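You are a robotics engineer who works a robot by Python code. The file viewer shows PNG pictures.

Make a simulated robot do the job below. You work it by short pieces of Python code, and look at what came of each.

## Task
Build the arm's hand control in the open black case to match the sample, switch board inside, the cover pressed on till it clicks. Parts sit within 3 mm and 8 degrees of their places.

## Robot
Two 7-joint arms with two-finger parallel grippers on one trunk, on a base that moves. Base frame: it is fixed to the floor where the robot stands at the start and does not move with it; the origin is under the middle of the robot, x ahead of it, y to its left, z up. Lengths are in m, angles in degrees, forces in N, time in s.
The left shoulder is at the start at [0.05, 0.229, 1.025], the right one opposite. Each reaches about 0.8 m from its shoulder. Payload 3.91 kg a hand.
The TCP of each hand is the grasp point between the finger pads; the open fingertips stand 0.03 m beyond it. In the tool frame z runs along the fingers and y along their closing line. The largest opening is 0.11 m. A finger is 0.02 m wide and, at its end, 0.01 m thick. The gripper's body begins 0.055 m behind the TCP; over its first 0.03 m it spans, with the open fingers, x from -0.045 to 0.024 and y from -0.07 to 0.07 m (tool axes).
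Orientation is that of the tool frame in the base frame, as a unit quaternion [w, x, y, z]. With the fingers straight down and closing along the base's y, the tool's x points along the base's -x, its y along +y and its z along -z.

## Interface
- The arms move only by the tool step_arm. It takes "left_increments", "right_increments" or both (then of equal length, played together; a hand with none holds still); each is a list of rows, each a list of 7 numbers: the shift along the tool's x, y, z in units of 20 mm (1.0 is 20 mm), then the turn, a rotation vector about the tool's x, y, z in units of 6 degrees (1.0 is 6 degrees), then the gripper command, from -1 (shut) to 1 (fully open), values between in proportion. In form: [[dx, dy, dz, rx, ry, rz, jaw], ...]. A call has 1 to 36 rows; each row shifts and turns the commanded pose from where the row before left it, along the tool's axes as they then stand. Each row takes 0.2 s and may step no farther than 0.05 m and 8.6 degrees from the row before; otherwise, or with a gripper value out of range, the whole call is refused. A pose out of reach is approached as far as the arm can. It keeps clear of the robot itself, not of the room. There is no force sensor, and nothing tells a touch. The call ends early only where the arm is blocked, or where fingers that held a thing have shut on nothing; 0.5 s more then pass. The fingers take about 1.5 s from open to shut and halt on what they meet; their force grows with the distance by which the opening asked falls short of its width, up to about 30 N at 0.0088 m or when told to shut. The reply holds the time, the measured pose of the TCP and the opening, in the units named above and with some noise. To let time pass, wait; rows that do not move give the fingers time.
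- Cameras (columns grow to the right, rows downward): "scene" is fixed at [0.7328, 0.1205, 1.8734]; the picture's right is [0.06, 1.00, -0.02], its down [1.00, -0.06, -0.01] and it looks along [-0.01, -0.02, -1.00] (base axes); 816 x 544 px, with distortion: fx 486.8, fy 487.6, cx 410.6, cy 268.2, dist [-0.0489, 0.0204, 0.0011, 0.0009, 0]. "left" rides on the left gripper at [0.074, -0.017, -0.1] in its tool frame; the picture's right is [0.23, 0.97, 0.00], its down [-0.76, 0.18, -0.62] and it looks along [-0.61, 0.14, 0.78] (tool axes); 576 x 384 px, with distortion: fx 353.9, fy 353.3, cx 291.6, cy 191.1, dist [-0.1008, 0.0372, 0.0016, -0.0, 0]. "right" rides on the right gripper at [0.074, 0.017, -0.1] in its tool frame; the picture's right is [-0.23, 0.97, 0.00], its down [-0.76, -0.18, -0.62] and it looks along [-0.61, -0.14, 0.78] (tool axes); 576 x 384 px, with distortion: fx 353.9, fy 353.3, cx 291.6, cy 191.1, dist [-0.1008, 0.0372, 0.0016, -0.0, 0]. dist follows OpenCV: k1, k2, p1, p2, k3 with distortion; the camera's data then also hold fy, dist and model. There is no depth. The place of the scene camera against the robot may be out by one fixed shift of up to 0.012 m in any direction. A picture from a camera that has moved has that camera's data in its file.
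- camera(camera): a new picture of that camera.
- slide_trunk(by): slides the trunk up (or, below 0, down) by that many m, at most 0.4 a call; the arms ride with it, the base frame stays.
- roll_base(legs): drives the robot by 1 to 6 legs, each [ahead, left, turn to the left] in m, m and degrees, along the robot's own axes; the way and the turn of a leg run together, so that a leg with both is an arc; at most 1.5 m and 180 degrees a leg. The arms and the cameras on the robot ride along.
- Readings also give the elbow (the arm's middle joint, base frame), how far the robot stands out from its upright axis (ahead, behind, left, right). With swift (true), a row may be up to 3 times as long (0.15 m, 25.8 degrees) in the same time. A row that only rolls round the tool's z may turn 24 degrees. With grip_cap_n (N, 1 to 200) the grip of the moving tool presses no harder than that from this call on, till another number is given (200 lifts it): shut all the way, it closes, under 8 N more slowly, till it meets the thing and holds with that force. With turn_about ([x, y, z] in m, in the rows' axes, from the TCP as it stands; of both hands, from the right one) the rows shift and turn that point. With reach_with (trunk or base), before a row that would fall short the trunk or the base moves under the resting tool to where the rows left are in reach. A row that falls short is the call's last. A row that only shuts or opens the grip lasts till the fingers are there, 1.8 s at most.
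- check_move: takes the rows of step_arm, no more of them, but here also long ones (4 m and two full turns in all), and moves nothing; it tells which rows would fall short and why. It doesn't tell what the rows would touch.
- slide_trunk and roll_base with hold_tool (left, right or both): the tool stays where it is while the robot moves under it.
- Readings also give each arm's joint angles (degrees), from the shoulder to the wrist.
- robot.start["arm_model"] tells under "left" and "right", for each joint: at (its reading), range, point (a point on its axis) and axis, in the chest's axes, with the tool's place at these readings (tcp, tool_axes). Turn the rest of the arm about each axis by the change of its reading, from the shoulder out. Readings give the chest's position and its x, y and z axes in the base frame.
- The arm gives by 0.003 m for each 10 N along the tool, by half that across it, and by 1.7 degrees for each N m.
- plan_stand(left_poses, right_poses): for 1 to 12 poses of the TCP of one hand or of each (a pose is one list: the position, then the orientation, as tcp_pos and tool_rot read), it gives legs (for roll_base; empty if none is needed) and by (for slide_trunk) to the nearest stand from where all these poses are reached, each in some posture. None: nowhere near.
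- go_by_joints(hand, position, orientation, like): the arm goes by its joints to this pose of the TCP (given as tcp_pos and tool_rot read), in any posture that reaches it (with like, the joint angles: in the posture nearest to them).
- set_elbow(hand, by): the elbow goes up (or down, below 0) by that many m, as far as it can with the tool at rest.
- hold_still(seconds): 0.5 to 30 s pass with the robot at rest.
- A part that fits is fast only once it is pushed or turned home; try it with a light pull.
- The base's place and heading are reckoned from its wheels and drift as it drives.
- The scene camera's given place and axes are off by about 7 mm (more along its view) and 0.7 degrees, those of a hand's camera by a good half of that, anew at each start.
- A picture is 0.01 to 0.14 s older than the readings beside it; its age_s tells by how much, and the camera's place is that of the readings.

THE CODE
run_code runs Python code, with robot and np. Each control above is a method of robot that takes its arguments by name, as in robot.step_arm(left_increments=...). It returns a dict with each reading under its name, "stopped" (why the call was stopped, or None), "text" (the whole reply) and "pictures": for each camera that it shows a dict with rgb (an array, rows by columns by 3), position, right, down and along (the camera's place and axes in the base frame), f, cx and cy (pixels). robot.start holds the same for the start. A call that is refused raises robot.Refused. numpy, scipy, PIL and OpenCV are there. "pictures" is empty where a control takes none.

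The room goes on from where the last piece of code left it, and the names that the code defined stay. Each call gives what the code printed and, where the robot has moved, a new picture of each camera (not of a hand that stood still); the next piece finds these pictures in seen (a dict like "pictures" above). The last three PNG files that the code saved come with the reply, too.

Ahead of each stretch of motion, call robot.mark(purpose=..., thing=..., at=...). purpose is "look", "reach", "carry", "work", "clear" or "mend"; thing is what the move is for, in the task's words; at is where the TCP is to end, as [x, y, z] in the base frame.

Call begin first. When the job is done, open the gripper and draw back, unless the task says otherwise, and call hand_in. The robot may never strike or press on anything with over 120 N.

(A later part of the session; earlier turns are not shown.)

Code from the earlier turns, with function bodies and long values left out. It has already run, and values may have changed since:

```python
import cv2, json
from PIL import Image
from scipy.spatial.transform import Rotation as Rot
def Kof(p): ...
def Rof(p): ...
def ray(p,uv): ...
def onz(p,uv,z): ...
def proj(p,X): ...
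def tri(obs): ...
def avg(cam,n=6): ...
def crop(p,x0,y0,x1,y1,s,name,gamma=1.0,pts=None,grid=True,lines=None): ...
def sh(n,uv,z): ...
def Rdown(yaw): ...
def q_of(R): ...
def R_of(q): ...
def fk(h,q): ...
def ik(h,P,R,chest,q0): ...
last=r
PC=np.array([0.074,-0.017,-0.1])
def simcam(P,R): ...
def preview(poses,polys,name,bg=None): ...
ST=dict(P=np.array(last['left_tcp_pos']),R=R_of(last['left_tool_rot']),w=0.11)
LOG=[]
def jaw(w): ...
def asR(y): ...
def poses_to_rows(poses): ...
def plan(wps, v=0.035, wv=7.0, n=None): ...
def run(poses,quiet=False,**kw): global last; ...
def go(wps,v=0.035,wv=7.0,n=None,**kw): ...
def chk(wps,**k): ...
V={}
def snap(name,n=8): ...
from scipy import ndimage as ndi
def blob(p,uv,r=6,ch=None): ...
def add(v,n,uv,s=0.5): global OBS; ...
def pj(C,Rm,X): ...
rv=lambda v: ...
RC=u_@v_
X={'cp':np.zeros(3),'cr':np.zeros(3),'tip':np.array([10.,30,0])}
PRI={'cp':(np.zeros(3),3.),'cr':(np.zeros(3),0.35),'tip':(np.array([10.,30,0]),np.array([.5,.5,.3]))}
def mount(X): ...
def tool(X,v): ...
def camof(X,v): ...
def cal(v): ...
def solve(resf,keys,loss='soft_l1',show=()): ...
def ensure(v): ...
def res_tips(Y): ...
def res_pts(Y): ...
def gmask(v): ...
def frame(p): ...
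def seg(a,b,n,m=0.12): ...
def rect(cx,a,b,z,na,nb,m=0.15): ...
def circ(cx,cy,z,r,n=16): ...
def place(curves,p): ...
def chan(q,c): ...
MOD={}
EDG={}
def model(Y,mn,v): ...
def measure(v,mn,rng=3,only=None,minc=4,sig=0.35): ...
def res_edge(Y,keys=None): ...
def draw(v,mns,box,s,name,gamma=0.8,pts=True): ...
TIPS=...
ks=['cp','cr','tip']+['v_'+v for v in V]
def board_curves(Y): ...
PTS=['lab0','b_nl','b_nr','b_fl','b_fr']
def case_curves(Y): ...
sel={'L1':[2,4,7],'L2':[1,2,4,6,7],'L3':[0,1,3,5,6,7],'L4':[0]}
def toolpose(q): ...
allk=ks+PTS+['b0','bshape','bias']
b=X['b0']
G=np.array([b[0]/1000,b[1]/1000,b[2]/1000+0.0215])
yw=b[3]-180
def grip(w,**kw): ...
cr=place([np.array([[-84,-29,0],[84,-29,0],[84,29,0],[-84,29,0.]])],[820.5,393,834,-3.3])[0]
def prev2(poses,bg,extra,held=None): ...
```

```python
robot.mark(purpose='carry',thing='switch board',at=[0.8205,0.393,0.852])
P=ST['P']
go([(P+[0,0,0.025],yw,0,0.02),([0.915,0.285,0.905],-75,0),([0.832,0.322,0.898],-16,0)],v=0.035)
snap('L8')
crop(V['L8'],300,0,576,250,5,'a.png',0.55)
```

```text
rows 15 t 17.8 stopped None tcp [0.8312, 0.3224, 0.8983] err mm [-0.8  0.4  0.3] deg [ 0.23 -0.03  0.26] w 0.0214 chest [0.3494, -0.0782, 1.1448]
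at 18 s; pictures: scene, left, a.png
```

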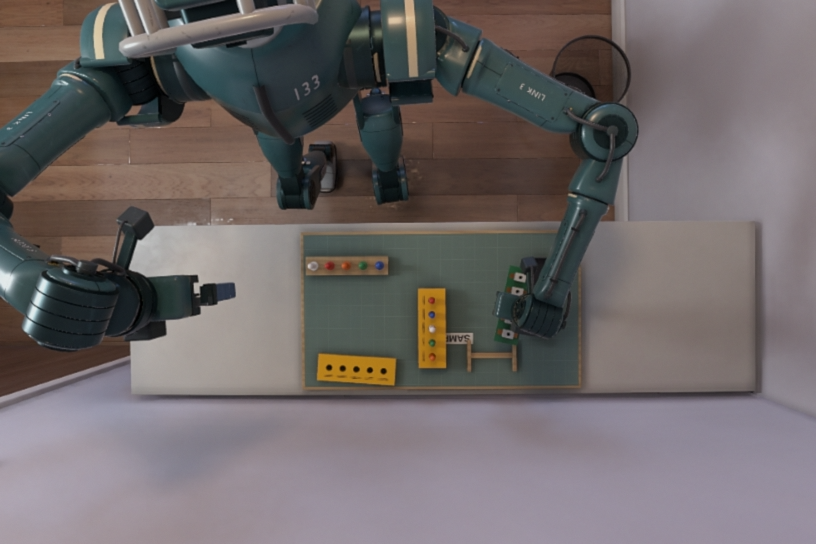

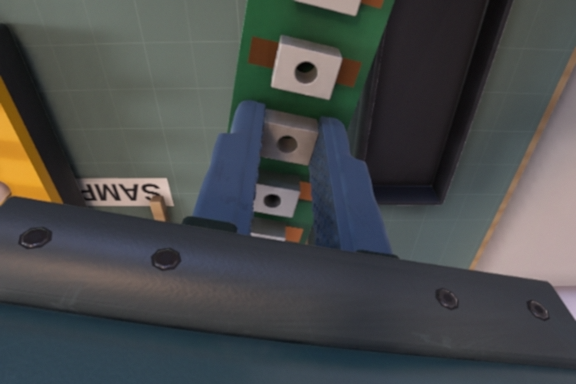

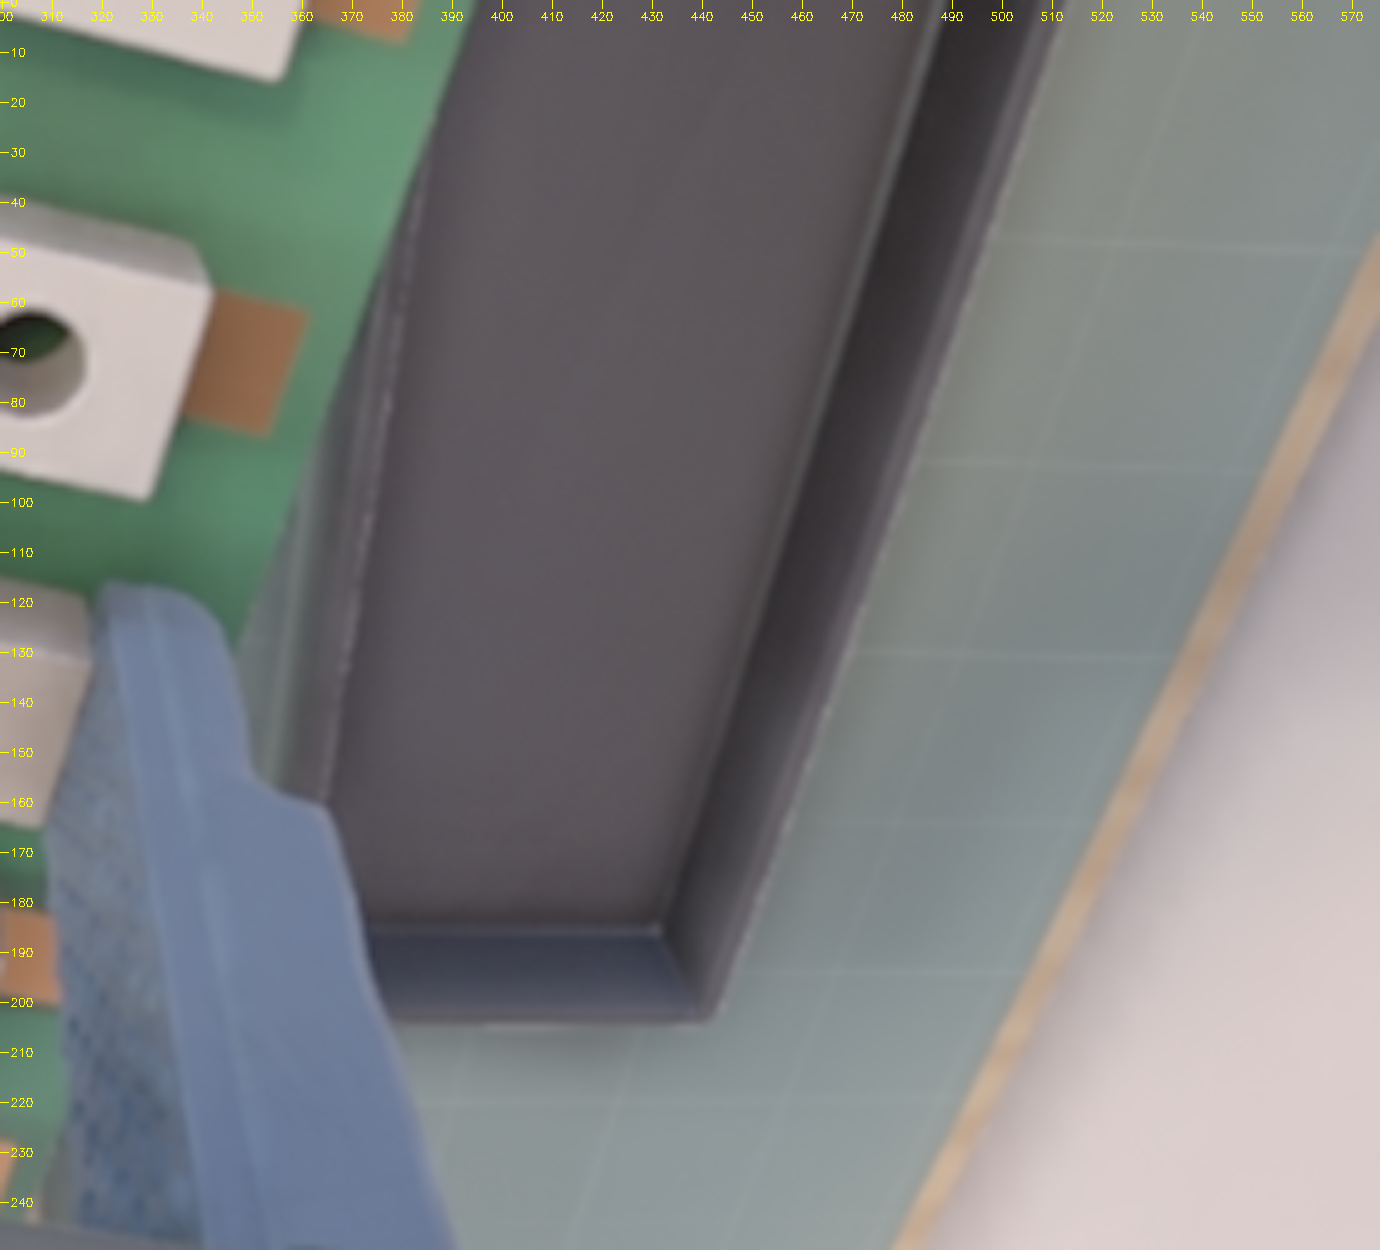

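```python
for v in V: ensure(v)
def rectify(v,p,xr,yr,res,dz=0):
    t,M=frame(p);xs=np.arange(xr[0],xr[1],res);ys=np.arange(yr[0],yr[1],res)
    G=np.stack(list(np.meshgrid(xs,ys,indexing='ij'))+[np.full((len(xs),len(ys)),dz)],-1)
    C,Rm=camof(X,v);W=(G@M.T+t)/1000;uv=pj(C,Rm,W).astype(np.float32);uv[((W-C)@Rm)[...,2]<0.03]=-99
    return cv2.remap(V[v]['f32'],uv[...,0],uv[...,1],cv2.INTER_CUBIC),cv2.remap(gmask(v),uv[...,0],uv[...,1],cv2.INTER_NEAREST),xs,ys
g0=[820,300,812.3,-3.2];out=[]
for v in ['L2','L3','L4','L8']:
    im,m,xs,ys=rectify(v,g0,(-150,200),(-150,190),0.5);g=np.log(im.mean(2).clip(0)+5)
    h=(cv2.GaussianBlur(g,(0,0),1)-cv2.GaussianBlur(g,(0,0),4))*m;out.append(np.clip(128+h*5000,0,255).astype(np.uint8))
    hc=np.clip(h,-.01,.01)*(ndi.maximum_filter(abs(h),15)<0.06)
    from scipy.signal import find_peaks
    for ax,cs in((1,xs),(0,ys)):
        pr=hc.sum(ax);pk,_=find_peaks(pr,height=pr.max()*.3,distance=30);print(v,cs[pk])
Image.fromarray(np.vstack([np.hstack(out[:2]),np.hstack(out[2:])])).save('a.png')
```

```text
L2 [-111.   -86.   -61.   -36.   -11.    14.    39.    64.    96.5  164.   197. ]
L2 [-126.  -100.5  -76.   -51.   -26.    -1.    24.    49.    78.5  113.   149.   173.5]
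L3 [-136.  -111.   -86.   -61.   -36.   -11.    14.    39.    63.5   89.   113.5  139.   164.   189. ]
L3 [-76.5 -51.  -26.   -1.   24.   48.5  74.  107.5 124.  149.5]
L4 [-60.5 -35.5 -10.5  14.5  64.   89.5 164.5 189. ]
L4 [-100.5  -76.   -50.5  -26.    -1.    24.    49. ]
L8 [-10.   15.   39.5  64.5 114.5]
L8 [-102.   -77.5  -52.   -27.    80.   114.5  149.   173.5]
at 18 s; pictures: a.png
```

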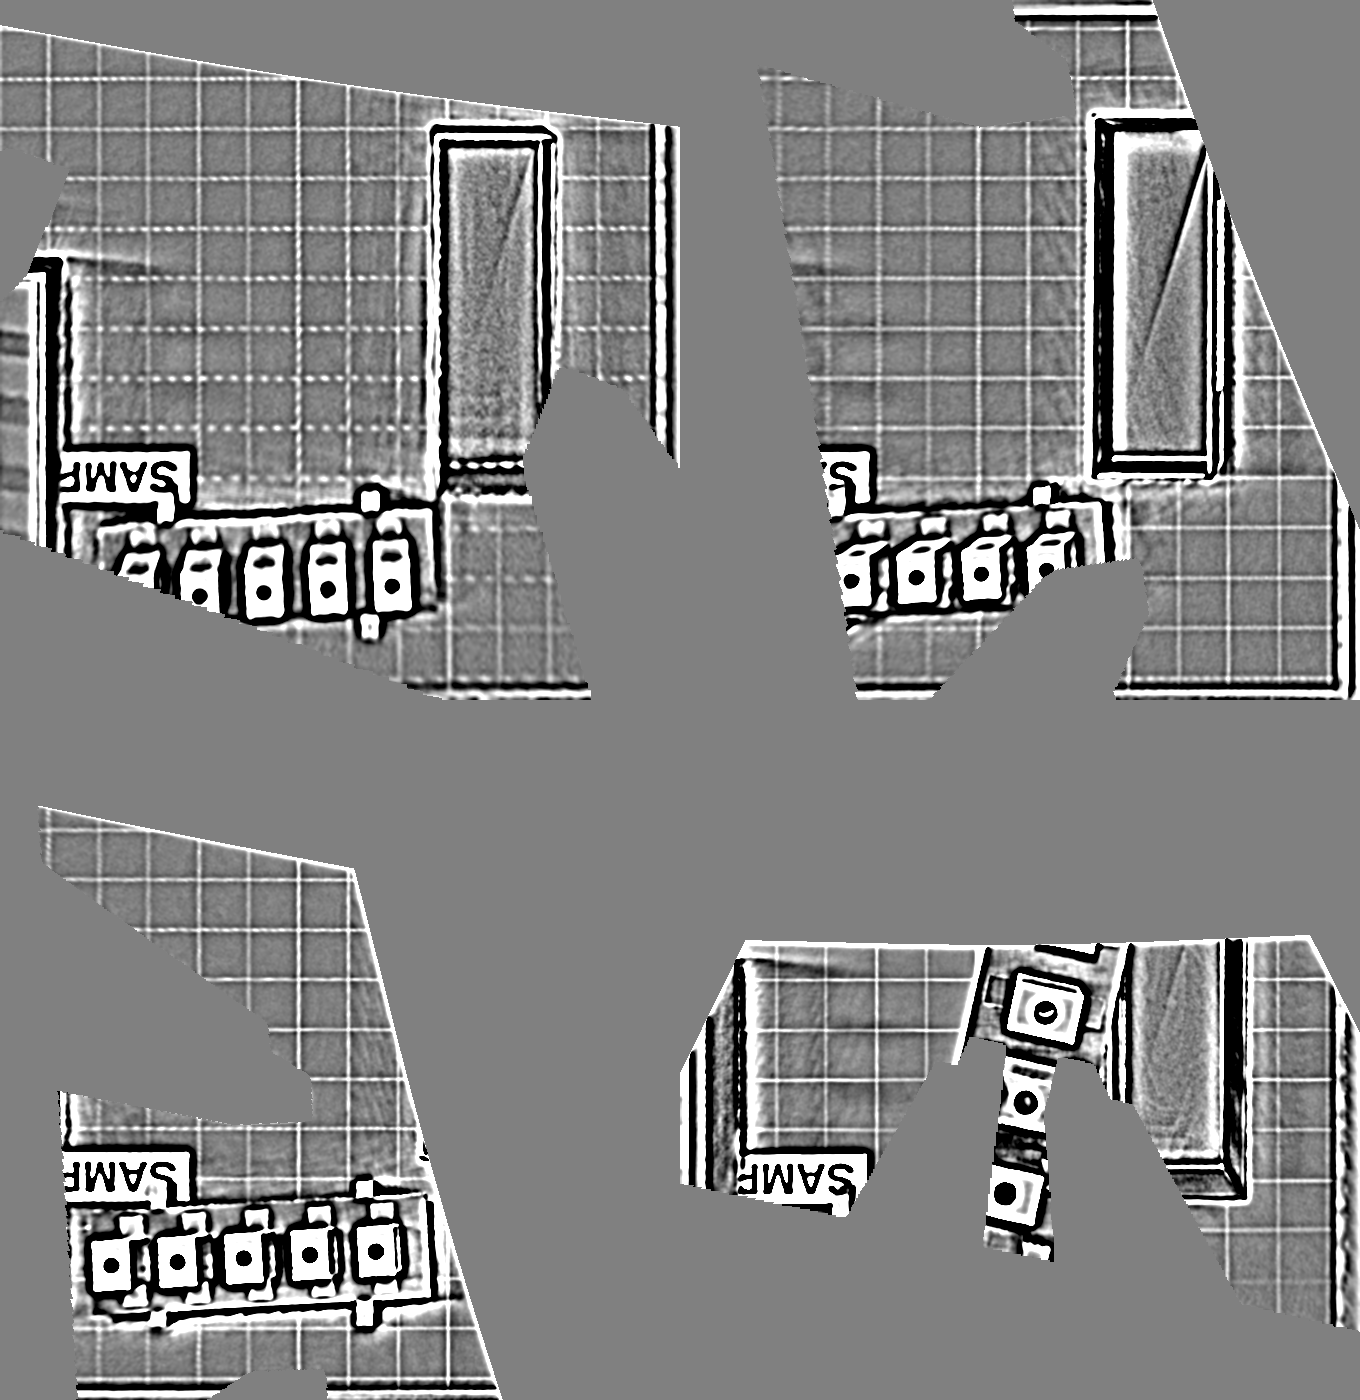

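```python
t_,M_=frame(g0);X['grid']=np.r_[t_+M_@[-11,-1,0],-3.2]
SEG=np.array([(25*i,25*j+o,0,0,1) for i in range(-5,9) for j in range(-18,7) for o in(7.5,17.5)]+[(25*i+o,25*j,0,1,0) for i in range(-6,8) for j in range(-17,8) for o in(7.5,17.5)],float)
GR={}
def mgrid(v,rng=3.0):
    q=V[v];f=q['f32'];C,Rm=camof(X,v);t,M=frame(X['grid'])
    if 'lg' not in q:
        g=np.log(f.mean(2)+5);q['lg']=ndi.spline_filter(cv2.GaussianBlur(g,(0,0),.7)-cv2.GaussianBlur(g,(0,0),2.2))
        s=f.sum(2)+1;gr=(f[...,1]-f[...,0])/s;gb=cv2.GaussianBlur(g,(0,0),1)
        ok=(gr>0.003)&(gr<0.085)&(f[...,2]-f[...,1]<0.025*s)&(s>130)&(np.hypot(*np.gradient(gb))<0.03)
        q['matok']=cv2.erode(ok.astype(np.uint8),np.ones((9,9),np.uint8))*gmask(v)
    d=np.arange(-rng,rng+.01,.125);out=[]
    W=((SEG[:,None,:3]+np.linspace(-4.5,4.5,13)[None,:,None]*np.c_[SEG[:,3:],np.zeros(len(SEG))][:,None])@M.T+t)/1000
    Xc=(W-C)@Rm;UV=pj(C,Rm,W)
    good=((UV>0).all(2)&(UV[...,0]<575)&(UV[...,1]<383)&(Xc[...,2]>np.linalg.norm(Xc[...,:2],axis=2)*0.85)).all(1)
    for i in np.nonzero(good)[0]:
        uv=UV[i]
        if not q['matok'][uv[:,1].round().astype(int),uv[:,0].round().astype(int)].all():continue
        T=uv[-1]-uv[0];N=np.array([T[1],-T[0]])/np.linalg.norm(T)
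        S=uv[:,None]+d[None,:,None]*N;pr=ndi.map_coordinates(q['lg'],[S[...,1],S[...,0]],prefilter=False,mode='nearest').mean(0);k=pr.argmax()
        if 0<k<len(d)-1 and pr[k]>0.004: out.append((*SEG[i,:3],*(uv[6]+d[k]*N),*N))
    GR[v]=np.array(out).reshape(-1,7);return len(out)
def res_grid(Y,vs=None):
    t,M=frame(Y['grid'])
    return [((pj(*camof(Y,v),(GR[v][:,:3]@M.T+t)/1000)-GR[v][:,3:5])*GR[v][:,5:]).sum(1)/0.3 for v in (vs or GR)]
def loc(v):
    ensure(v)
    for rng in(5,2):
        n=mgrid(v,rng);e=solve(lambda Y:res_grid(Y,[v]),['v_'+v],loss='cauchy')
    P,Rm=tool(X,v);print(v,'grid n',n,'rms',round(e,2),'corr',X['v_'+v].round(2),'true-cmd',((P-V[v]['cmdP'])*1000).round(2),np.degrees(Rot.from_matrix(Rm@V[v]['cmdR'].T).as_rotvec()).round(2));return P,Rm
for v in V: loc(v)
ks=['cp','cr','tip','grid']+['v_'+v for v in V];allk=ks+PTS+['b0','bshape','bias']
print(solve(lambda Y:res_pts(Y)+res_edge(Y)+res_grid(Y),allk,loss='cauchy',show=allk))
def plot(items,name,W=700,H=150):
    ims=[]
    for title,x,y in items:
        im=np.full((H,W,3),255,np.uint8);fx=lambda a:((a-x[0])/(x[-1]-x[0])*(W-20)+10)
        for a in range(int(np.ceil(x[0])),int(x[-1])+1):
            cv2.line(im,(int(fx(a)),0),(int(fx(a)),H-14),(170,170,170) if a%2==0 else (230,230,230),1)
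            if a%2==0:cv2.putText(im,str(a),(int(fx(a))-10,H-3),0,.35,(0,0,0),1)
        cv2.polylines(im,[np.c_[fx(x),H-18-(y-y.min())/(np.ptp(y)+1e-9)*(H-30)].astype(np.int32)],False,(200,0,0),1,cv2.LINE_AA);cv2.putText(im,title,(12,14),0,.5,(0,0,200),1);ims.append(im)
    if len(ims)%2:ims.append(ims[0]*0)
    Image.fromarray(np.vstack([np.hstack(ims[i:i+2]) for i in range(0,len(ims),2)])).save(name)
cp0=[820.5,393,834,X['grid'][3]];it=[]
for v in ['L2','L3','L8']:
    t,M=frame(cp0);print(v,'cam in case frame',(camof(X,v)[0]*1000-t)@M)
    for nm,xr,yr,ax in[('-y',(5,35),(-42,-14),0),('+y',(-25,10) if v!='L3' else (48,70),(14,42),0),('-x',(-96,-68),(-18,10),1),('+x',(68,96),(-5,15),1)]:
        im,m,xs,ys=rectify(v,cp0,xr,yr,.1);it.append((v+nm,ys if ax==0 else xs,im.mean(2).mean(ax)))
plot(it,'a.png')
```

```text
L1 grid n 399 rms 0.63 corr [-1.23  1.89  0.19 -0.18 -0.02 -0.2 ] true-cmd [-0.71  2.29  0.35] [-0.15 -0.02 -0.31]
L2 grid n 282 rms 0.57 corr [ 0.06  1.07  0.71 -0.22  0.09 -0.11] true-cmd [ 0.35  2.66 -0.19] [-0.47 -0.13 -0.12]
L3 grid n 225 rms 0.56 corr [ 0.57  0.02 -0.19  0.09  0.07 -0.11] true-cmd [ 1.36  0.49 -0.21] [-0.17  0.14 -0.18]
L4 grid n 123 rms 0.61 corr [ 0.65 -0.11  0.73  0.03  0.04 -0.01] true-cmd [ 1.83 -0.26  1.06] [-0.2   0.1  -0.39]
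L5 grid n 73 rms 0.78 corr [-0.29  0.22  0.28  0.01  0.05 -0.08] true-cmd [ 1.9  -1.2   1.51] [-0.14  0.18 -0.28]
L6 grid n 59 rms 0.97 corr [ 0.5   0.12  1.07  0.05  0.21 -0.13] true-cmd [-0.33  0.68 -0.64] [ 0.5   0.22 -0.27]
L7 grid n 66 rms 0.9 corr [ 0.4   0.2   0.41  0.04  0.2  -0.14] true-cmd [-0.31  0.75 -1.15] [ 0.48  0.2  -0.29]
L8 grid n 81 rms 0.94 corr [-0.5   0.95 -0.62 -0.09 -0.06 -0.1 ] true-cmd [-0.11  1.   -0.49] [ 0.11 -0.06  0.01]
cp [-3.69  1.66 -1.31] +- [0.28 0.19 0.7 ]
cr [-0.19  0.07 -0.13] +- [0.04 0.04 0.08]
tip [ 9.61 30.04  0.82] +- [0.09 0.5  0.18]
grid [808.89 298.91 811.86  -2.97] +- [0.25 0.25 0.73 0.08]
v_L1 [-0.56  0.47 -0.1  -0.01 -0.05 -0.05] +- [0.47 0.42 0.25 0.05 0.05 0.03]
v_L2 [-0.09 -0.06  0.37 -0.07  0.02  0.03] +- [0.26 0.28 0.22 0.05 0.05 0.03]
v_L3 [ 0.23 -0.61 -0.54  0.09 -0.02  0.01] +- [0.28 0.25 0.22 0.05 0.05 0.04]
v_L4 [ 0.55 -0.46  0.32  0.05 -0.06  0.1 ] +- [0.24 0.22 0.22 0.05 0.05 0.04]
v_L5 [-0.36  0.07 -0.15  0.   -0.08  0.05] +- [0.22 0.21 0.21 0.05 0.05 0.04]
v_L6 [ 0.38  0.01  0.68 -0.01  0.06  0.  ] +- [0.22 0.2  0.21 0.06 0.05 0.04]
v_L7 [ 0.29  0.06  0.02  0.03  0.06 -0.01] +- [0.23 0.21 0.21 0.07 0.06 0.04]
v_L8 [-0.77  0.35 -0.96  0.01 -0.14  0.02] +- [0.28 0.26 0.22 0.05 0.08 0.04]
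lab0 [892.61 239.84 812.09] +- [0.32 0.47 0.92]
b_nl [919.68 358.69 820.81] +- [0.42 0.41 1.09]
b_nr [919.65 197.08 821.  ] +- [0.53 0.68 1.09]
b_fl [969.52 358.64 820.29] +- [0.62 0.5  1.54]
b_fr [969.42 196.11 820.28] +- [0.51 0.94 1.26]
b0 [944.29 277.58 833.54  90.     0.     0.04] +- [0.24 0.29 0.74 0.08 0.04 0.06]
bshape [ 15.6   21.82   4.04  13.   162.    50.    30.  ] +- [0.05 0.05 0.02 1.   1.   1.   0.02]
bias [0.41] +- [0.03]
0.5768945608938388
L2 cam in case frame [-162.765   -63.647   306.4518]
L3 cam in case frame [-25.4078  89.7058 256.5526]
L8 cam in case frame [-57.4178 -69.5751 164.319 ]
at 18 s; pictures: a.png
```

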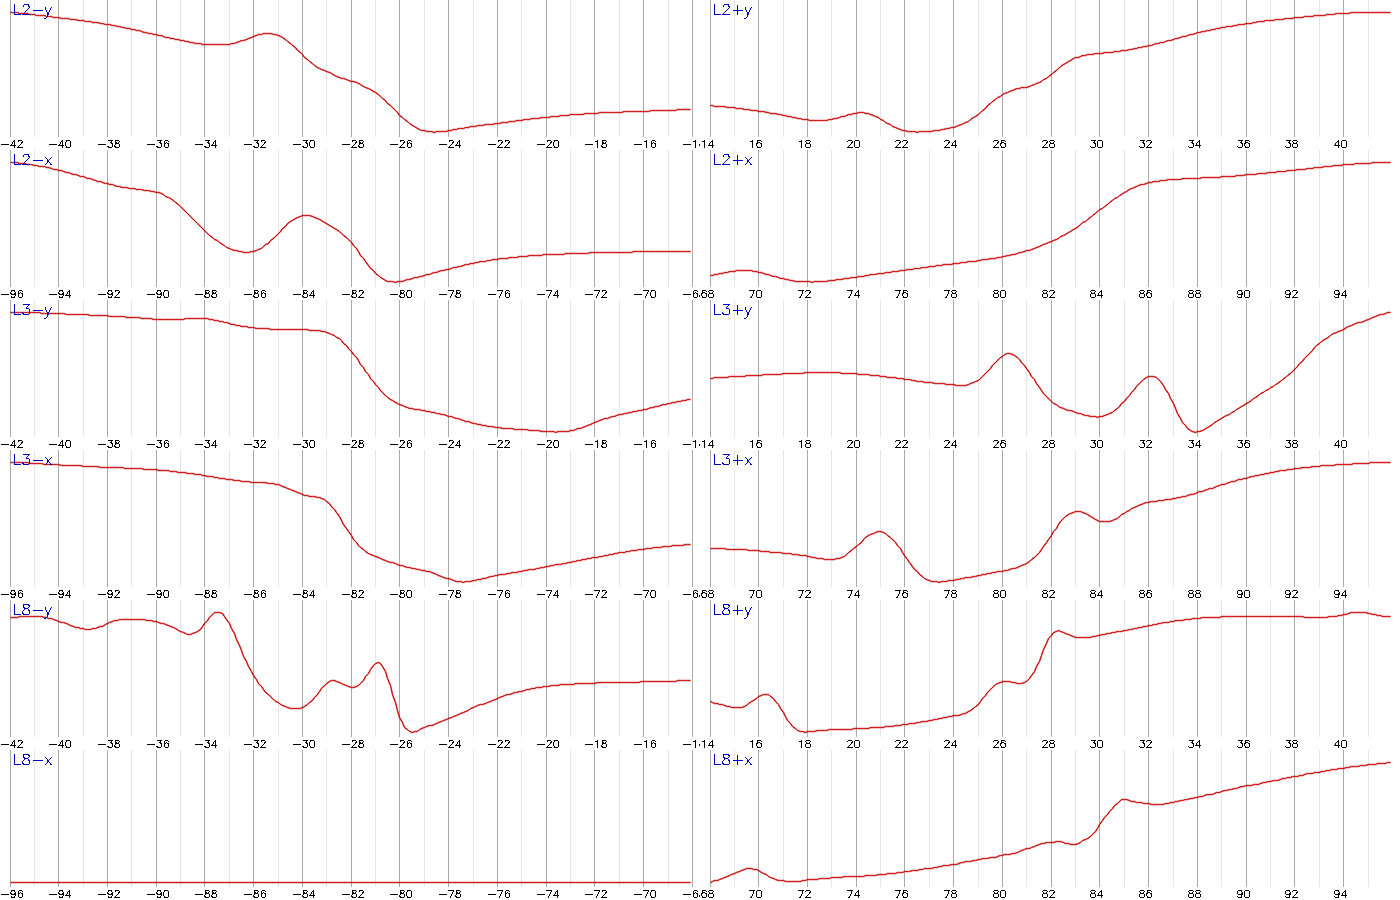

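```python
t_,M_=frame(cp0);X['c0']=np.r_[t_+M_@[-0.1,-0.55,0],X['grid'][3]];X['cshape']=np.array([169,57,2.5,22.])
X['bh']=np.array([0,0,-21,0,0,0.]);PRI['bh']=(X['bh'].copy(),np.array([9,9,9,3,1,1.]));MOD['bh']=(board_curves,'bh',True)
def inhand(v,mn='bh',only=None):
    for rng in(4,1.5):
        n=measure(v,mn,rng,only=only);e=solve(lambda Y:res_edge(Y,[(v,mn)]),[mn],loss='cauchy')
    del EDG[(v,mn)];print(v,mn,n,round(e,2),X[mn].round(2))
inhand('L7');inhand('L8')
D=np.diag([-1.,1,-1])
def tcp_for(obj,hand,level=True):
    to,Mo=frame(obj);th,Mh=frame(hand);M=Mo@Mh.T;return (to-M@th)/1000,M@D
Pt,Rt=tcp_for(np.r_[X['c0'][:2],833.6,X['c0'][3]],X['bh']);print(Pt,np.degrees(Rot.from_matrix(Rt@D).as_rotvec()))
P,Rm=tool(X,'L8');ST['P']=P
go([(Pt+[0,-0.002,0.036],Rt,0),(Pt+[0,0,0.0195],Rt,0,0.008)],v=0.025)
snap('L9');P,Rm=loc('L9');inhand('L9')
print('off mm',((P-Pt)*1000).round(2),np.degrees(Rot.from_matrix(Rm@Rt.T).as_rotvec()).round(2))
draw('L9',['c0'],(150,0,450,270),4,'a.png',0.55)
```

```text
L7 bh 93 0.72 [  0.93  -0.01 -20.13   0.25  -0.05  -0.07]
L8 bh 93 0.8 [  0.92   0.02 -20.39   0.21  -0.16  -0.36]
[0.8196 0.3924 0.854 ] [ 0.1651  0.351  -3.1862]
rows 7 t 19.3 stopped stopped in row 6 (left hand): the held thing left the tool; the commanded pose is now the measured one tcp [0.8186, 0.3938, 0.8807] err mm [-1.   1.4  7.2] deg [ 0.51 -0.25 -0.14] w 0.0004 chest [0.3493, -0.0782, 1.145]
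clock: 19.3
left_tcp_pos: [0.8186, 0.3938, 0.8807]
left_tool_rot: [-0.001, 0.029, 1.0, 0.006]
left_gripper_width: 0.0004
left_joint angles: [90.4, 68.3, -104.6, 80.8, 91.9, -76.2, 8.7]
left_elbow: [0.528, 0.4306, 1.1411]
right_tcp_pos: [0.7533, -0.1834, 1.2752]
right_tool_rot: [0.001, -0.002, 1.0, 0.0]
right_gripper_width: 0.1102
right_joint angles: [128.7, 24.8, -84.6, 80.3, -56.2, 115.2, -114.9]
right_elbow: [0.6246, -0.4179, 1.3287]
left joints allow a turn about the tool's z of: [180.0, -160.0]
trunk travel left (down, up): [-0.365, 0.138]
robot x, y, heading: [0.348, -0.0783, 0.3]
stands out: [0.518, 0.295, 0.569, 0.406]
chest position: [0.3493, -0.0782, 1.145]
chest axes: [[1.0, 0.0058, 0.0001], [-0.0058, 1.0, 0.0], [-0.0001, 0.0, 1.0]]
stopped in row 6 (left hand): the held thing left the tool; the commanded pose is now the measured one
Traceback (most recent call last):
  File "code22", line 14, in <module>
    go([(Pt+[0,-0.002,0.036],Rt,0),(Pt+[0,0,0.0195],Rt,0,0.008)],v=0.025)
    ~~^^^^^^^^^^^^^^^^^^^^^^^^^^^^^^^^^^^^^^^^^^^^^^^^^^^^^^^^^^^^^^^^^^^
  File "code9", line 35, in go
    def go(wps,v=0.035,wv=7.0,n=None,**kw): return run(plan(wps,v,wv,n),**kw)
                                                   ~~~^^^^^^^^^^^^^^^^^^^^^^^
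  File "code9", line 33, in run
    if r['stopped']: print(r['text']); raise RuntimeError('stopped')
                                       ^^^^^^^^^^^^^^^^^^^^^^^^^^^^^
RuntimeError: stopped
at 19 s; pictures: scene, left
```

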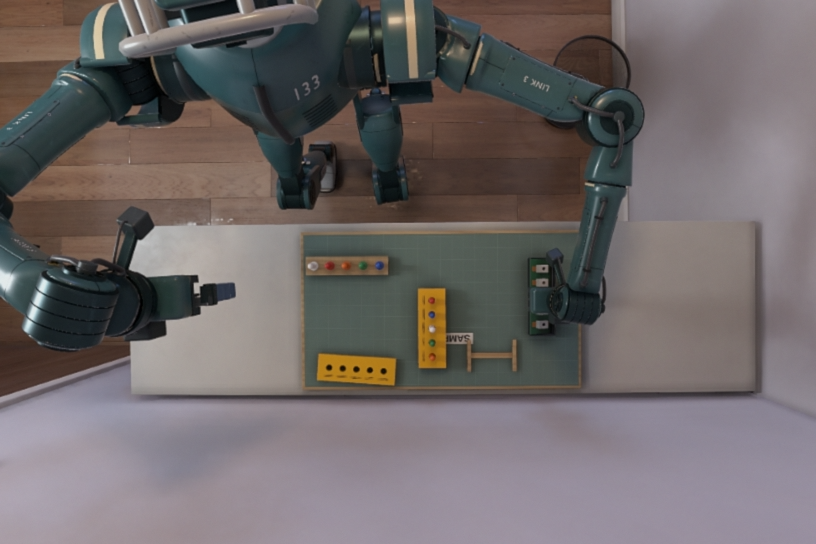

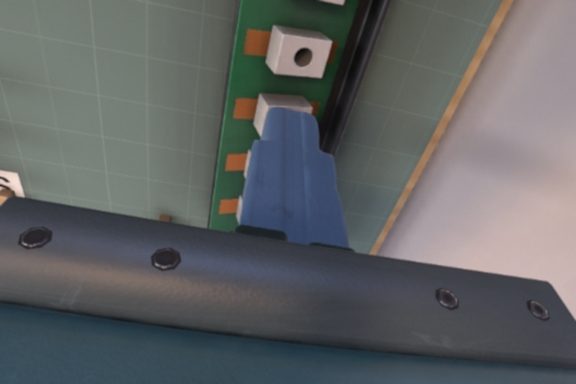

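```python
ST.update(P=np.array(last['left_tcp_pos']),R=R_of(last['left_tool_rot']),w=0.0)
snap('L9');P,Rm=loc('L9')
S1=avg('scene',8)
crop(S1,505,240,585,345,9,'b.png',0.6)
draw('L9',['c0'],(180,0,420,250),5,'a.png',0.55)
```

```text
L9 grid n 99 rms 0.65 corr [-0.22 -0.38 -0.59 -0.11  0.03  0.03] true-cmd [-0.08 -0.56 -0.78] [-0.14 -0.05 -0.02]
at 19 s; pictures: b.png, a.png
```

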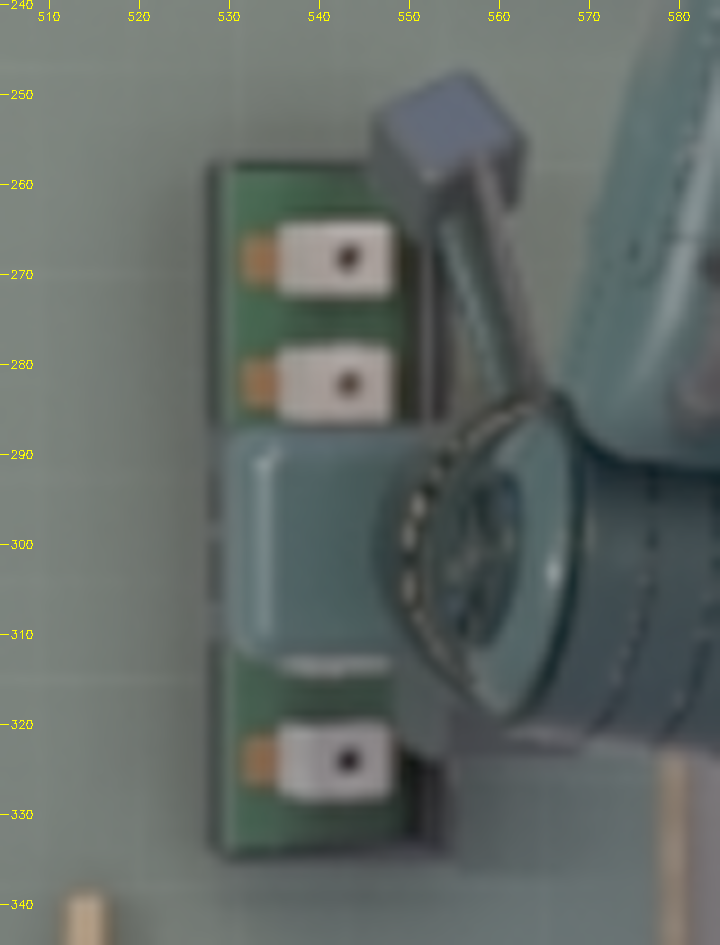

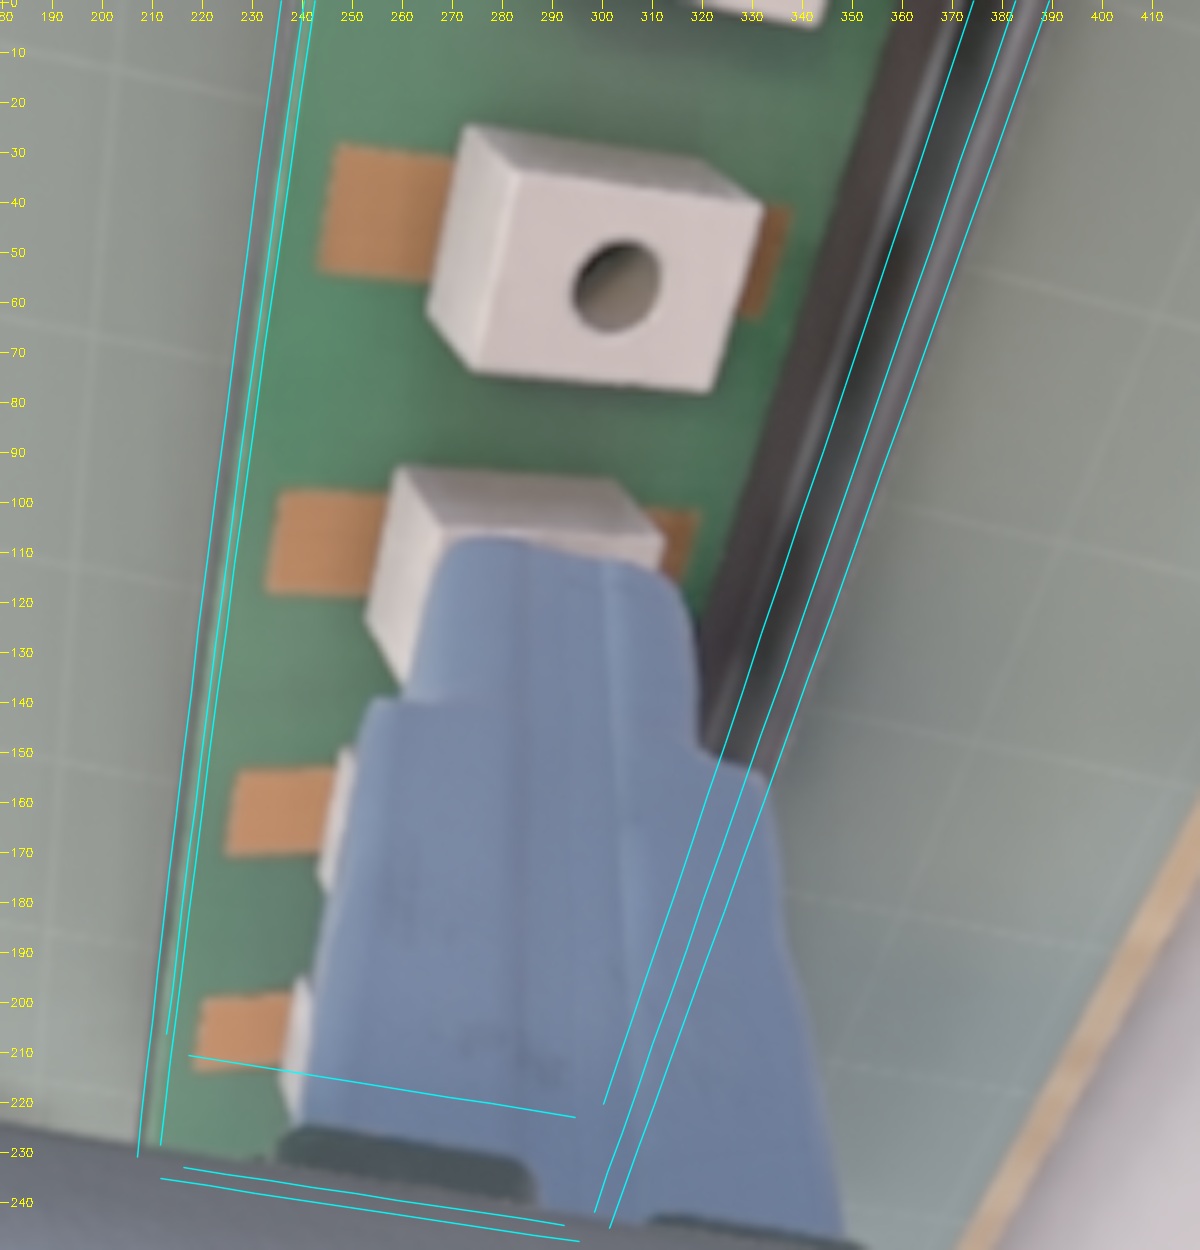

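```python
t,M=frame(X['b0'])
for l in [{'L6':(253,35.3),'L5':(254.8,7.8),'L4':(268.3,89.7)},{'L6':(248.8,62.5),'L5':(250.8,31.3),'L4':(265.2,104)},{'L6':(362.3,61.7),'L5':(348,31),'L4':(330.5,104)},{'L6':(281.7,34),'L5':(279,6.8),'L4':(284.8,89.3)}]:
    p,e=tri([(cal(v),np.array(u)) for v,u in l.items()]);print((p*1000-t)@M,e, (onz(cal('L6'),l['L6'],(t[2]-13)/1000)*1000-t)@M)
mp=[((-38,-11,0),(283,34)),((-38,11,0),(332.3,40.3)),((-22,11,0),(321.7,78)),((-22,-11,0),(274,73.5)),((-30,0,0),(303,56.7)),((-52,11,0),(343.5,5.3)),((-8,-11,0),(268.5,105)),((-8,11,0),(313,107)),
((-38,-11,-1),(272.8,24)),((-22,-11,-1),(264.7,62)),((-8,-11,-1),(259.5,92.8)),((8,-11,-1),(252.3,123.8)),
((-35.5,-21.5,-1),(247,28)),((-24.5,-21.5,-1),(242.8,54)),((-5.5,-21.5,-1),(235.8,97.3)),((5.5,-21.5,-1),(232.5,118)),((24.5,-21.5,-1),(227.2,153.8)),((35.5,-21.5,-1),(224.3,170.8)),((54.5,-21.5,-1),(220.2,199.3)),((65.5,-21.5,-1),(218,214))]
A=np.array([m[0] for m in mp],float);U=np.array([m[1] for m in mp])
X['b1']=np.array([820,394,840,-3,-20,0.]);X['hh']=np.array([13.,21.5])
def rf(Y):
    B=A*[1,1,Y['hh'][0]];B[12:,1]=-Y['hh'][1]
    return [((pj(*camof(Y,'L9'),place([B],Y['b1'])[0])-U)/.5).ravel()]
print(solve(rf,['b1','hh'],show=['b1','hh']))
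tc,Mc=frame(X['c0']);h=X['hh'][0]
cs=place([np.array([[-81,-25,-h-1.6],[81,-25,-h-1.6],[81,25,-h-1.6],[-81,25,-h-1.6],[0,0,0],[0,-11,0],[0,11,0]])],X['b1'])[0]
print(((cs*1000-tc)@Mc).round(1)); print(np.degrees(Rot.from_matrix(Mc.T@frame(X['b1'])[1]).as_rotvec()))
for st,r in LOG: print(r['left_gripper_width'],st['w'])
```

```text
[ 35.0822  21.0363 -12.5599] [array([ 0. , -0.1]), array([0., 0.]), array([-0.1,  0. ])] [ 34.9305  21.0677 -13.0162]
[ 24.9783  21.0181 -11.8893] [array([-0.3, -0.3]), array([0.1, 0.2]), array([0.2, 0. ])] [ 24.5276  20.9197 -13.016 ]
[ 35.3058 -21.0914 -11.0017] [array([0.3, 0.2]), array([0.1, 0. ]), array([-0.2, -0.1])] [ 34.82   -21.4788 -12.9838]
[ 37.9872  10.7992 -11.9246] [array([0.3, 0.1]), array([ 0.3, -0.1]), array([-0.3,  0. ])] [ 37.7225  10.8608 -13.0084]
b1 [820.73 393.77 837.99  -3.44 -21.6    1.  ] +- [0.19 0.12 0.47 0.13 0.59 0.45]
hh [11.9  21.32] +- [0.32 0.16]
0.7349395072704789
[[-80.9 -26.3   0.2]
 [ 81.1 -27.5   1.1]
 [ 81.5  19.  -17.3]
 [-80.5  20.2 -18.2]
 [  0.3   1.3   4. ]
 [  0.2  -8.9   8. ]
 [  0.4  11.6  -0.1]]
[-21.6176  -0.2151  -0.4641]
0.1098 0.11
0.1098 0.11
0.0746 0.075
0.0402 0.04
0.0341 0.033
0.0214 0.0
0.0214 0.0
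0.0004 0.0
at 19 s; pictures: none, as the robot has not moved
```

```python
X['bshape'][3]=12;PRI['bshape'][0][3]=12
b1=X['b1'].copy();b1[5]=0.8
Pg,Rg=tcp_for(b1,[0,1.3,-19.5,0,0,0]);n_=-Rg[:,2]
robot.mark(purpose='mend',thing='switch board',at=Pg.tolist())
ST['P'],ST['R']=tool(X,'L9')
chk([(Pg+n_*0.019,Rg,0.028),(Pg,Rg,0.028)])
ST['w']=0.02
go([(Pg+n_*0.020,Rg,0.028),(Pg+n_*0.014,Rg,0.028,0.005)],v=0.01,wv=6)
snap('L10');P,Rm=loc('L10')
print('off (tool axes)',(Rg.T@(P-Pg)*1000).round(2),np.degrees(Rot.from_matrix(Rm@Rg.T).as_rotvec()).round(2))
MOD['b1']=(board_curves,'b1',False);inhand('L10','b1')
draw('L10',['c0','b1'],(180,0,420,250),5,'a.png',0.55)
```

```text
every row is in reach
rows 7 t 21.1 stopped None tcp [0.8223, 0.4036, 0.8692] err mm [ 1.2 -1.3 -0.4] deg [ 0.17 -0.01  0.18] w 0.0283 chest [0.3493, -0.0782, 1.145]
L10 grid n 114 rms 1.04 corr [-1.74  1.1   0.71  0.03  0.06 -0.08] true-cmd [0.15 0.09 0.44] [ 0.19 -0.01  0.02]
off (tool axes) [ -0.15  -0.07 -14.45] [ 0.19 -0.01  0.02]
L10 b1 133 0.57 [820.24 393.69 839.37  -3.34 -20.54   1.62]
at 21 s; pictures: scene, left, a.png
```

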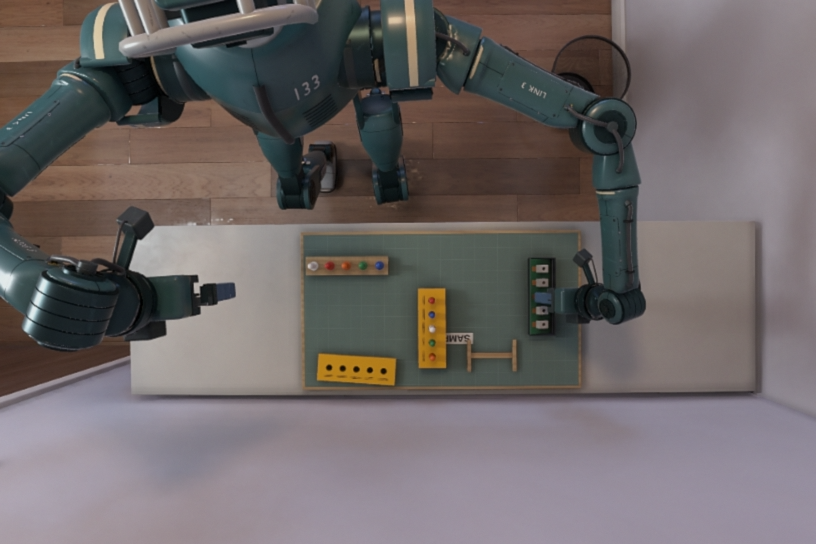

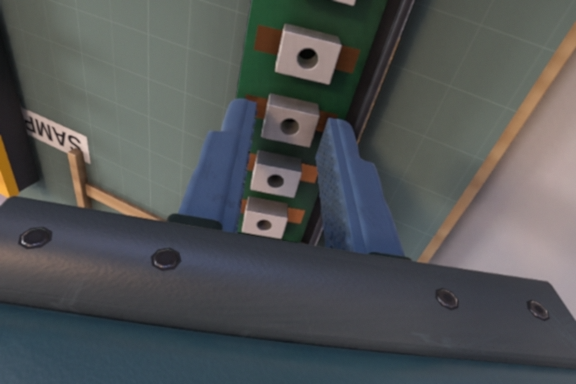

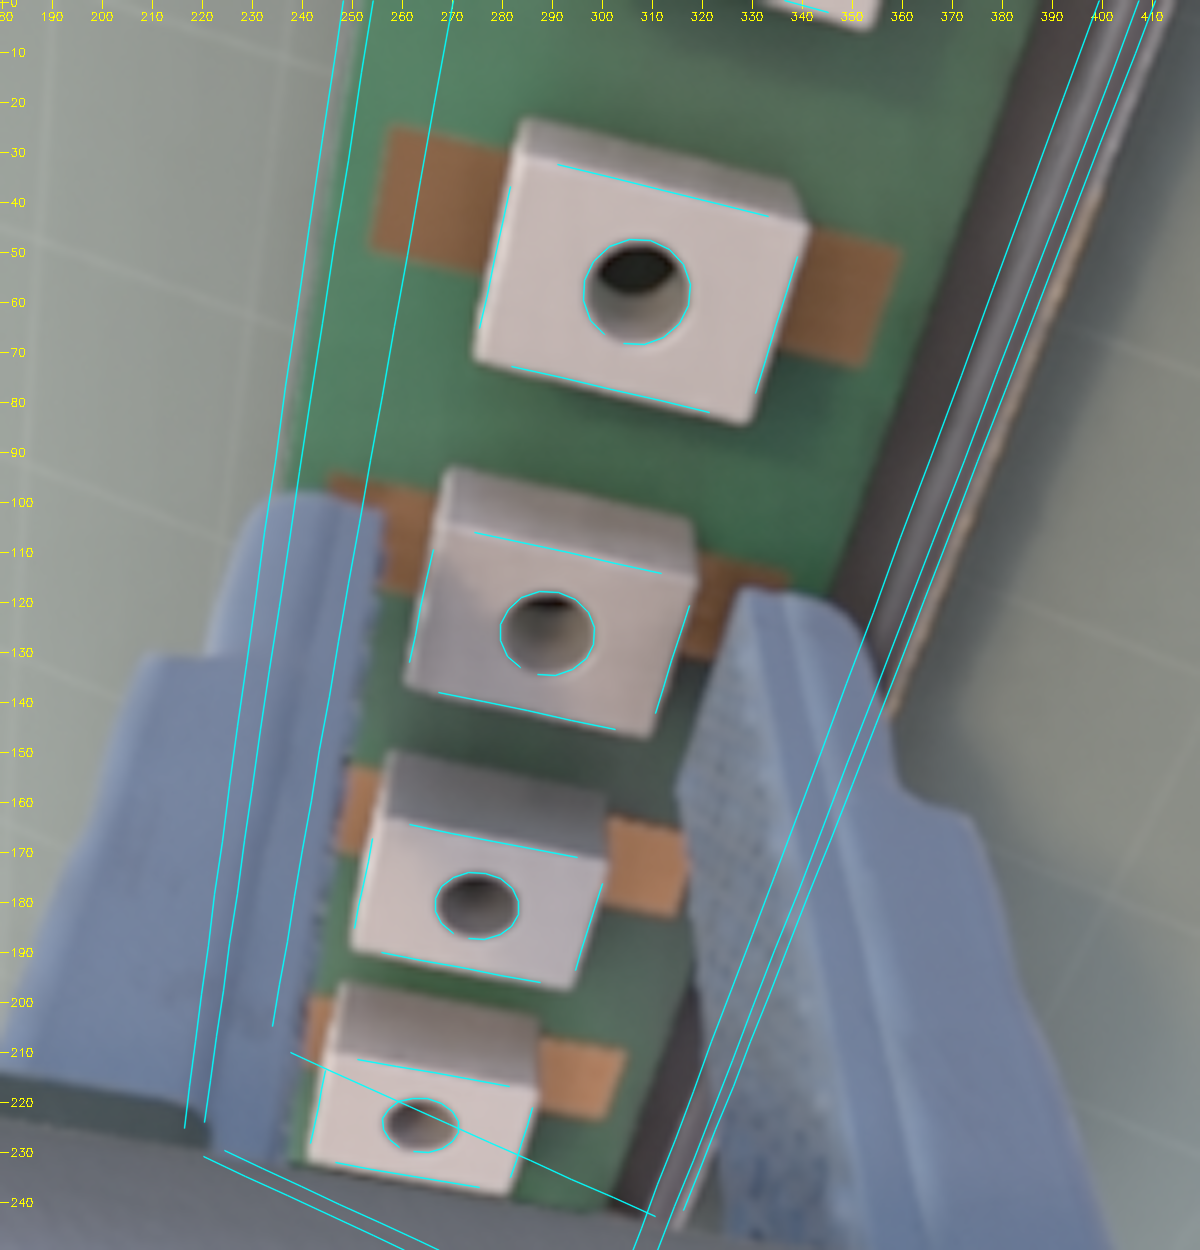

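```python
measure('L10','b1',1.5);measure('L9','b1',2,only=[5,6,7,8,9])
TIPS+=[(0.0283,1,-1,(256.4,102)),(0.0283,1,1,(328,116.8)),(0.0283,-1,1,(315,156.5))]
ks=['cp','cr','tip','grid']+['v_'+v for v in V];allk=ks+PTS+['b0','bshape','bias','b1','hh']
print(solve(lambda Y:res_pts(Y)+res_edge(Y)+res_grid(Y)+rf(Y),allk,loss='cauchy',show=ks+['b1','bshape','hh','bias']))
cs=place([np.array([[-81,-25,-13.6],[81,-25,-13.6],[81,25,-13.6],[-81,25,-13.6],[0,0,0]])],X['b1'])[0]
print(((cs*1000-tc)@Mc).round(1))
Pg,Rg2=tcp_for(X['b1'],[0,1.0,-19.3,0,0,0]);P,Rm=tool(X,'L10')
print('off (tool axes)',(Rg2.T@(P-Pg)*1000).round(2),np.degrees(Rot.from_matrix(Rm@Rg2.T).as_rotvec()).round(2))
```

```text
cp [-3.75  1.73 -1.47] +- [0.23 0.16 0.64]
cr [-0.18  0.09 -0.11] +- [0.03 0.04 0.07]
tip [ 9.66 29.86  0.76] +- [0.08 0.51 0.13]
grid [809.   298.9  811.97  -2.99] +- [0.23 0.22 0.67 0.07]
v_L1 [-0.49  0.53 -0.09  0.   -0.07 -0.04] +- [0.42 0.4  0.24 0.05 0.05 0.03]
v_L2 [ 0.02 -0.05  0.36 -0.07 -0.    0.03] +- [0.23 0.26 0.22 0.05 0.04 0.03]
v_L3 [ 0.36 -0.6  -0.55  0.07 -0.03  0.01] +- [0.28 0.24 0.21 0.05 0.05 0.03]
v_L4 [ 0.67 -0.5   0.32  0.04 -0.07  0.1 ] +- [0.24 0.21 0.21 0.05 0.04 0.03]
v_L5 [-0.27  0.03 -0.14 -0.01 -0.09  0.05] +- [0.22 0.2  0.2  0.05 0.05 0.04]
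v_L6 [ 0.47 -0.01  0.67 -0.02  0.05  0.  ] +- [0.22 0.2  0.2  0.06 0.05 0.04]
v_L7 [ 0.38  0.03  0.01  0.02  0.06 -0.01] +- [0.22 0.2  0.2  0.07 0.06 0.04]
v_L8 [-0.68  0.33 -0.97  0.01 -0.16  0.02] +- [0.24 0.23 0.21 0.05 0.08 0.04]
v_L9 [-0.06 -0.35 -0.57 -0.12  0.04  0.03] +- [0.23 0.24 0.21 0.06 0.05 0.03]
v_L10 [-1.62  0.98  0.65  0.03  0.03 -0.07] +- [0.23 0.27 0.23 0.05 0.05 0.03]
b1 [820.6  393.49 838.95  -3.34 -20.61   1.29] +- [0.27 0.22 0.69 0.08 0.32 0.13]
bshape [ 15.66  21.89   4.04  12.   162.    50.    30.  ] +- [0.04 0.04 0.02 1.   1.   1.   0.02]
hh [11.57 21.13] +- [0.19 0.11]
bias [0.39] +- [0.03]
0.6102758938711641
[[-81.  -26.6   1.2]
 [ 81.  -27.7   0.9]
 [ 81.3  19.1 -16.7]
 [-80.7  20.2 -16.5]
 [  0.2   1.    4.9]]
off (tool axes) [ -0.07   0.72 -13.77] [-0.78 -0.56  0.03]
at 21 s; pictures: none, as the robot has not moved
```

```python
ST['P']=P
go([(Pg,Rg2,0.028)],v=0.006)
grip(0.0,grip_cap_n=15)
snap('L11');P,Rm=loc('L11');X['bh']=np.array([0,0,-19.3,0,0,0.]);inhand('L11')
def objpose(v,mn):
    P,Rm=tool(X,v);th,Mh=frame(X[mn]);t=P*1000+Rm@D@th;M=Rm@D@Mh;tc,Mc=frame(X['c0'])
    return (t-tc)@Mc,np.degrees(Rot.from_matrix(Mc.T@M).as_rotvec())
print(objpose('L11','bh'))
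```

```text
rows 4 t 22.1 stopped None tcp [0.8217, 0.4004, 0.8559] err mm [ 0.7  1.  -1.5] deg [-0.21  0.15  0.16] w 0.0283 chest [0.3493, -0.0781, 1.145]
rows 1 t 23.0 stopped None tcp [0.8217, 0.4001, 0.8559] err mm [ 0.7  0.7 -1.5] deg [ 0.13 -0.24  0.  ] w 0.0217 chest [0.3493, -0.0782, 1.145]
L11 grid n 119 rms 1.0 corr [-0.42 -0.78  0.24  0.06  0.1   0.03] true-cmd [ 0.32 -0.04 -0.48] [ 0.15 -0.09  0.01]
L11 bh 93 0.92 [ -0.36   0.1  -18.93   0.07  -0.42  -0.  ]
(array([0.1561, 0.3644, 5.1088]), array([-20.9138,   0.0849,  -0.2931]))
at 23 s; pictures: scene, left
```

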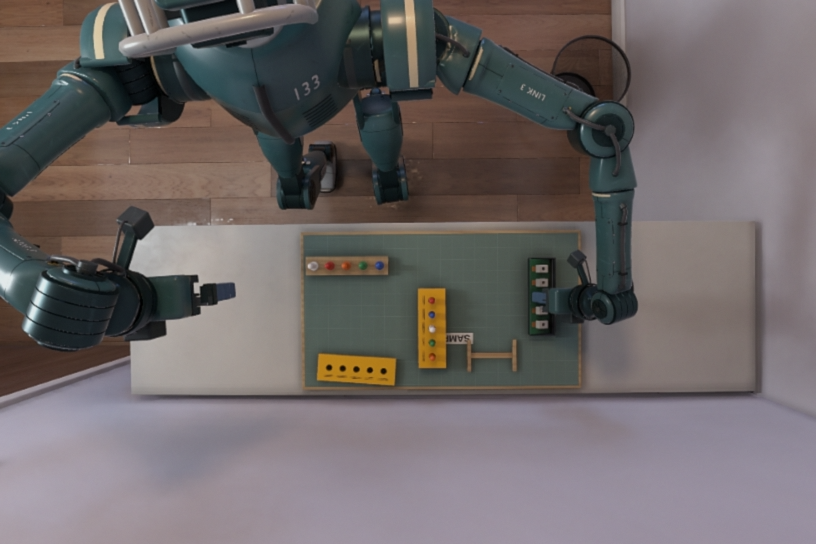

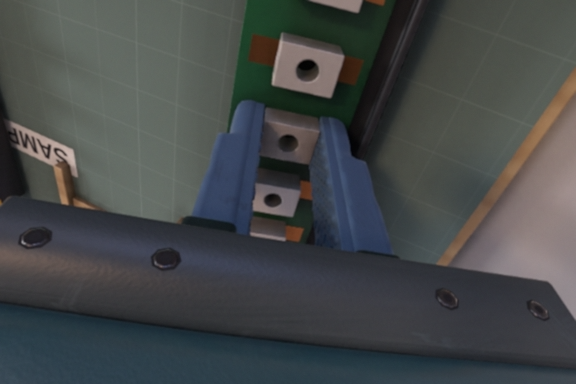

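```python
def incase(t,rx,hand,rz=0):
    tc,Mc=frame(X['c0']);th,Mh=frame(hand);Mo=Mc@rv([rx,0,rz]);M=Mo@Mh.T;return (tc+Mc@np.array(t,float)-M@th)/1000,M@D
wps=[]
for th,yc in[(20,-1.0),(14,-0.6),(7,-0.3),(0,0)]:
    s,c=np.sin(np.radians(th)),np.cos(np.radians(th))
    wps.append((*incase([0,yc+12.8*s,-13.8+25*s+13.6*c],-th,X['bh']),0))
wps[0]+=(0.0015,)
ST['P']=P
go(wps,v=0.004,wv=3.5)
snap('L12');P,Rm=loc('L12');inhand('L12');print(objpose('L12','bh'))
draw('L12',['c0'],(180,0,440,250),5,'a.png',0.55)
```

```text
rows 10 t 25.3 stopped None tcp [0.8204, 0.3927, 0.8524] err mm [-0.3  0.5 -0.3] deg [0.15 0.01 0.06] w 0.0217 chest [0.35, -0.0797, 1.1467]
L12 grid n 75 rms 1.01 corr [-0.47 -0.47 -0.13 -0.28  0.02  0.07] true-cmd [-0.17  0.5   0.31] [-0.22 -0.06  0.07]
L12 bh 93 0.71 [ -0.36   0.08 -18.95   0.09  -0.31   0.16]
(array([-0.1727,  0.4001,  0.0909]), array([-0.1082,  0.0882,  0.0929]))
at 25 s; pictures: scene, left, a.png
```

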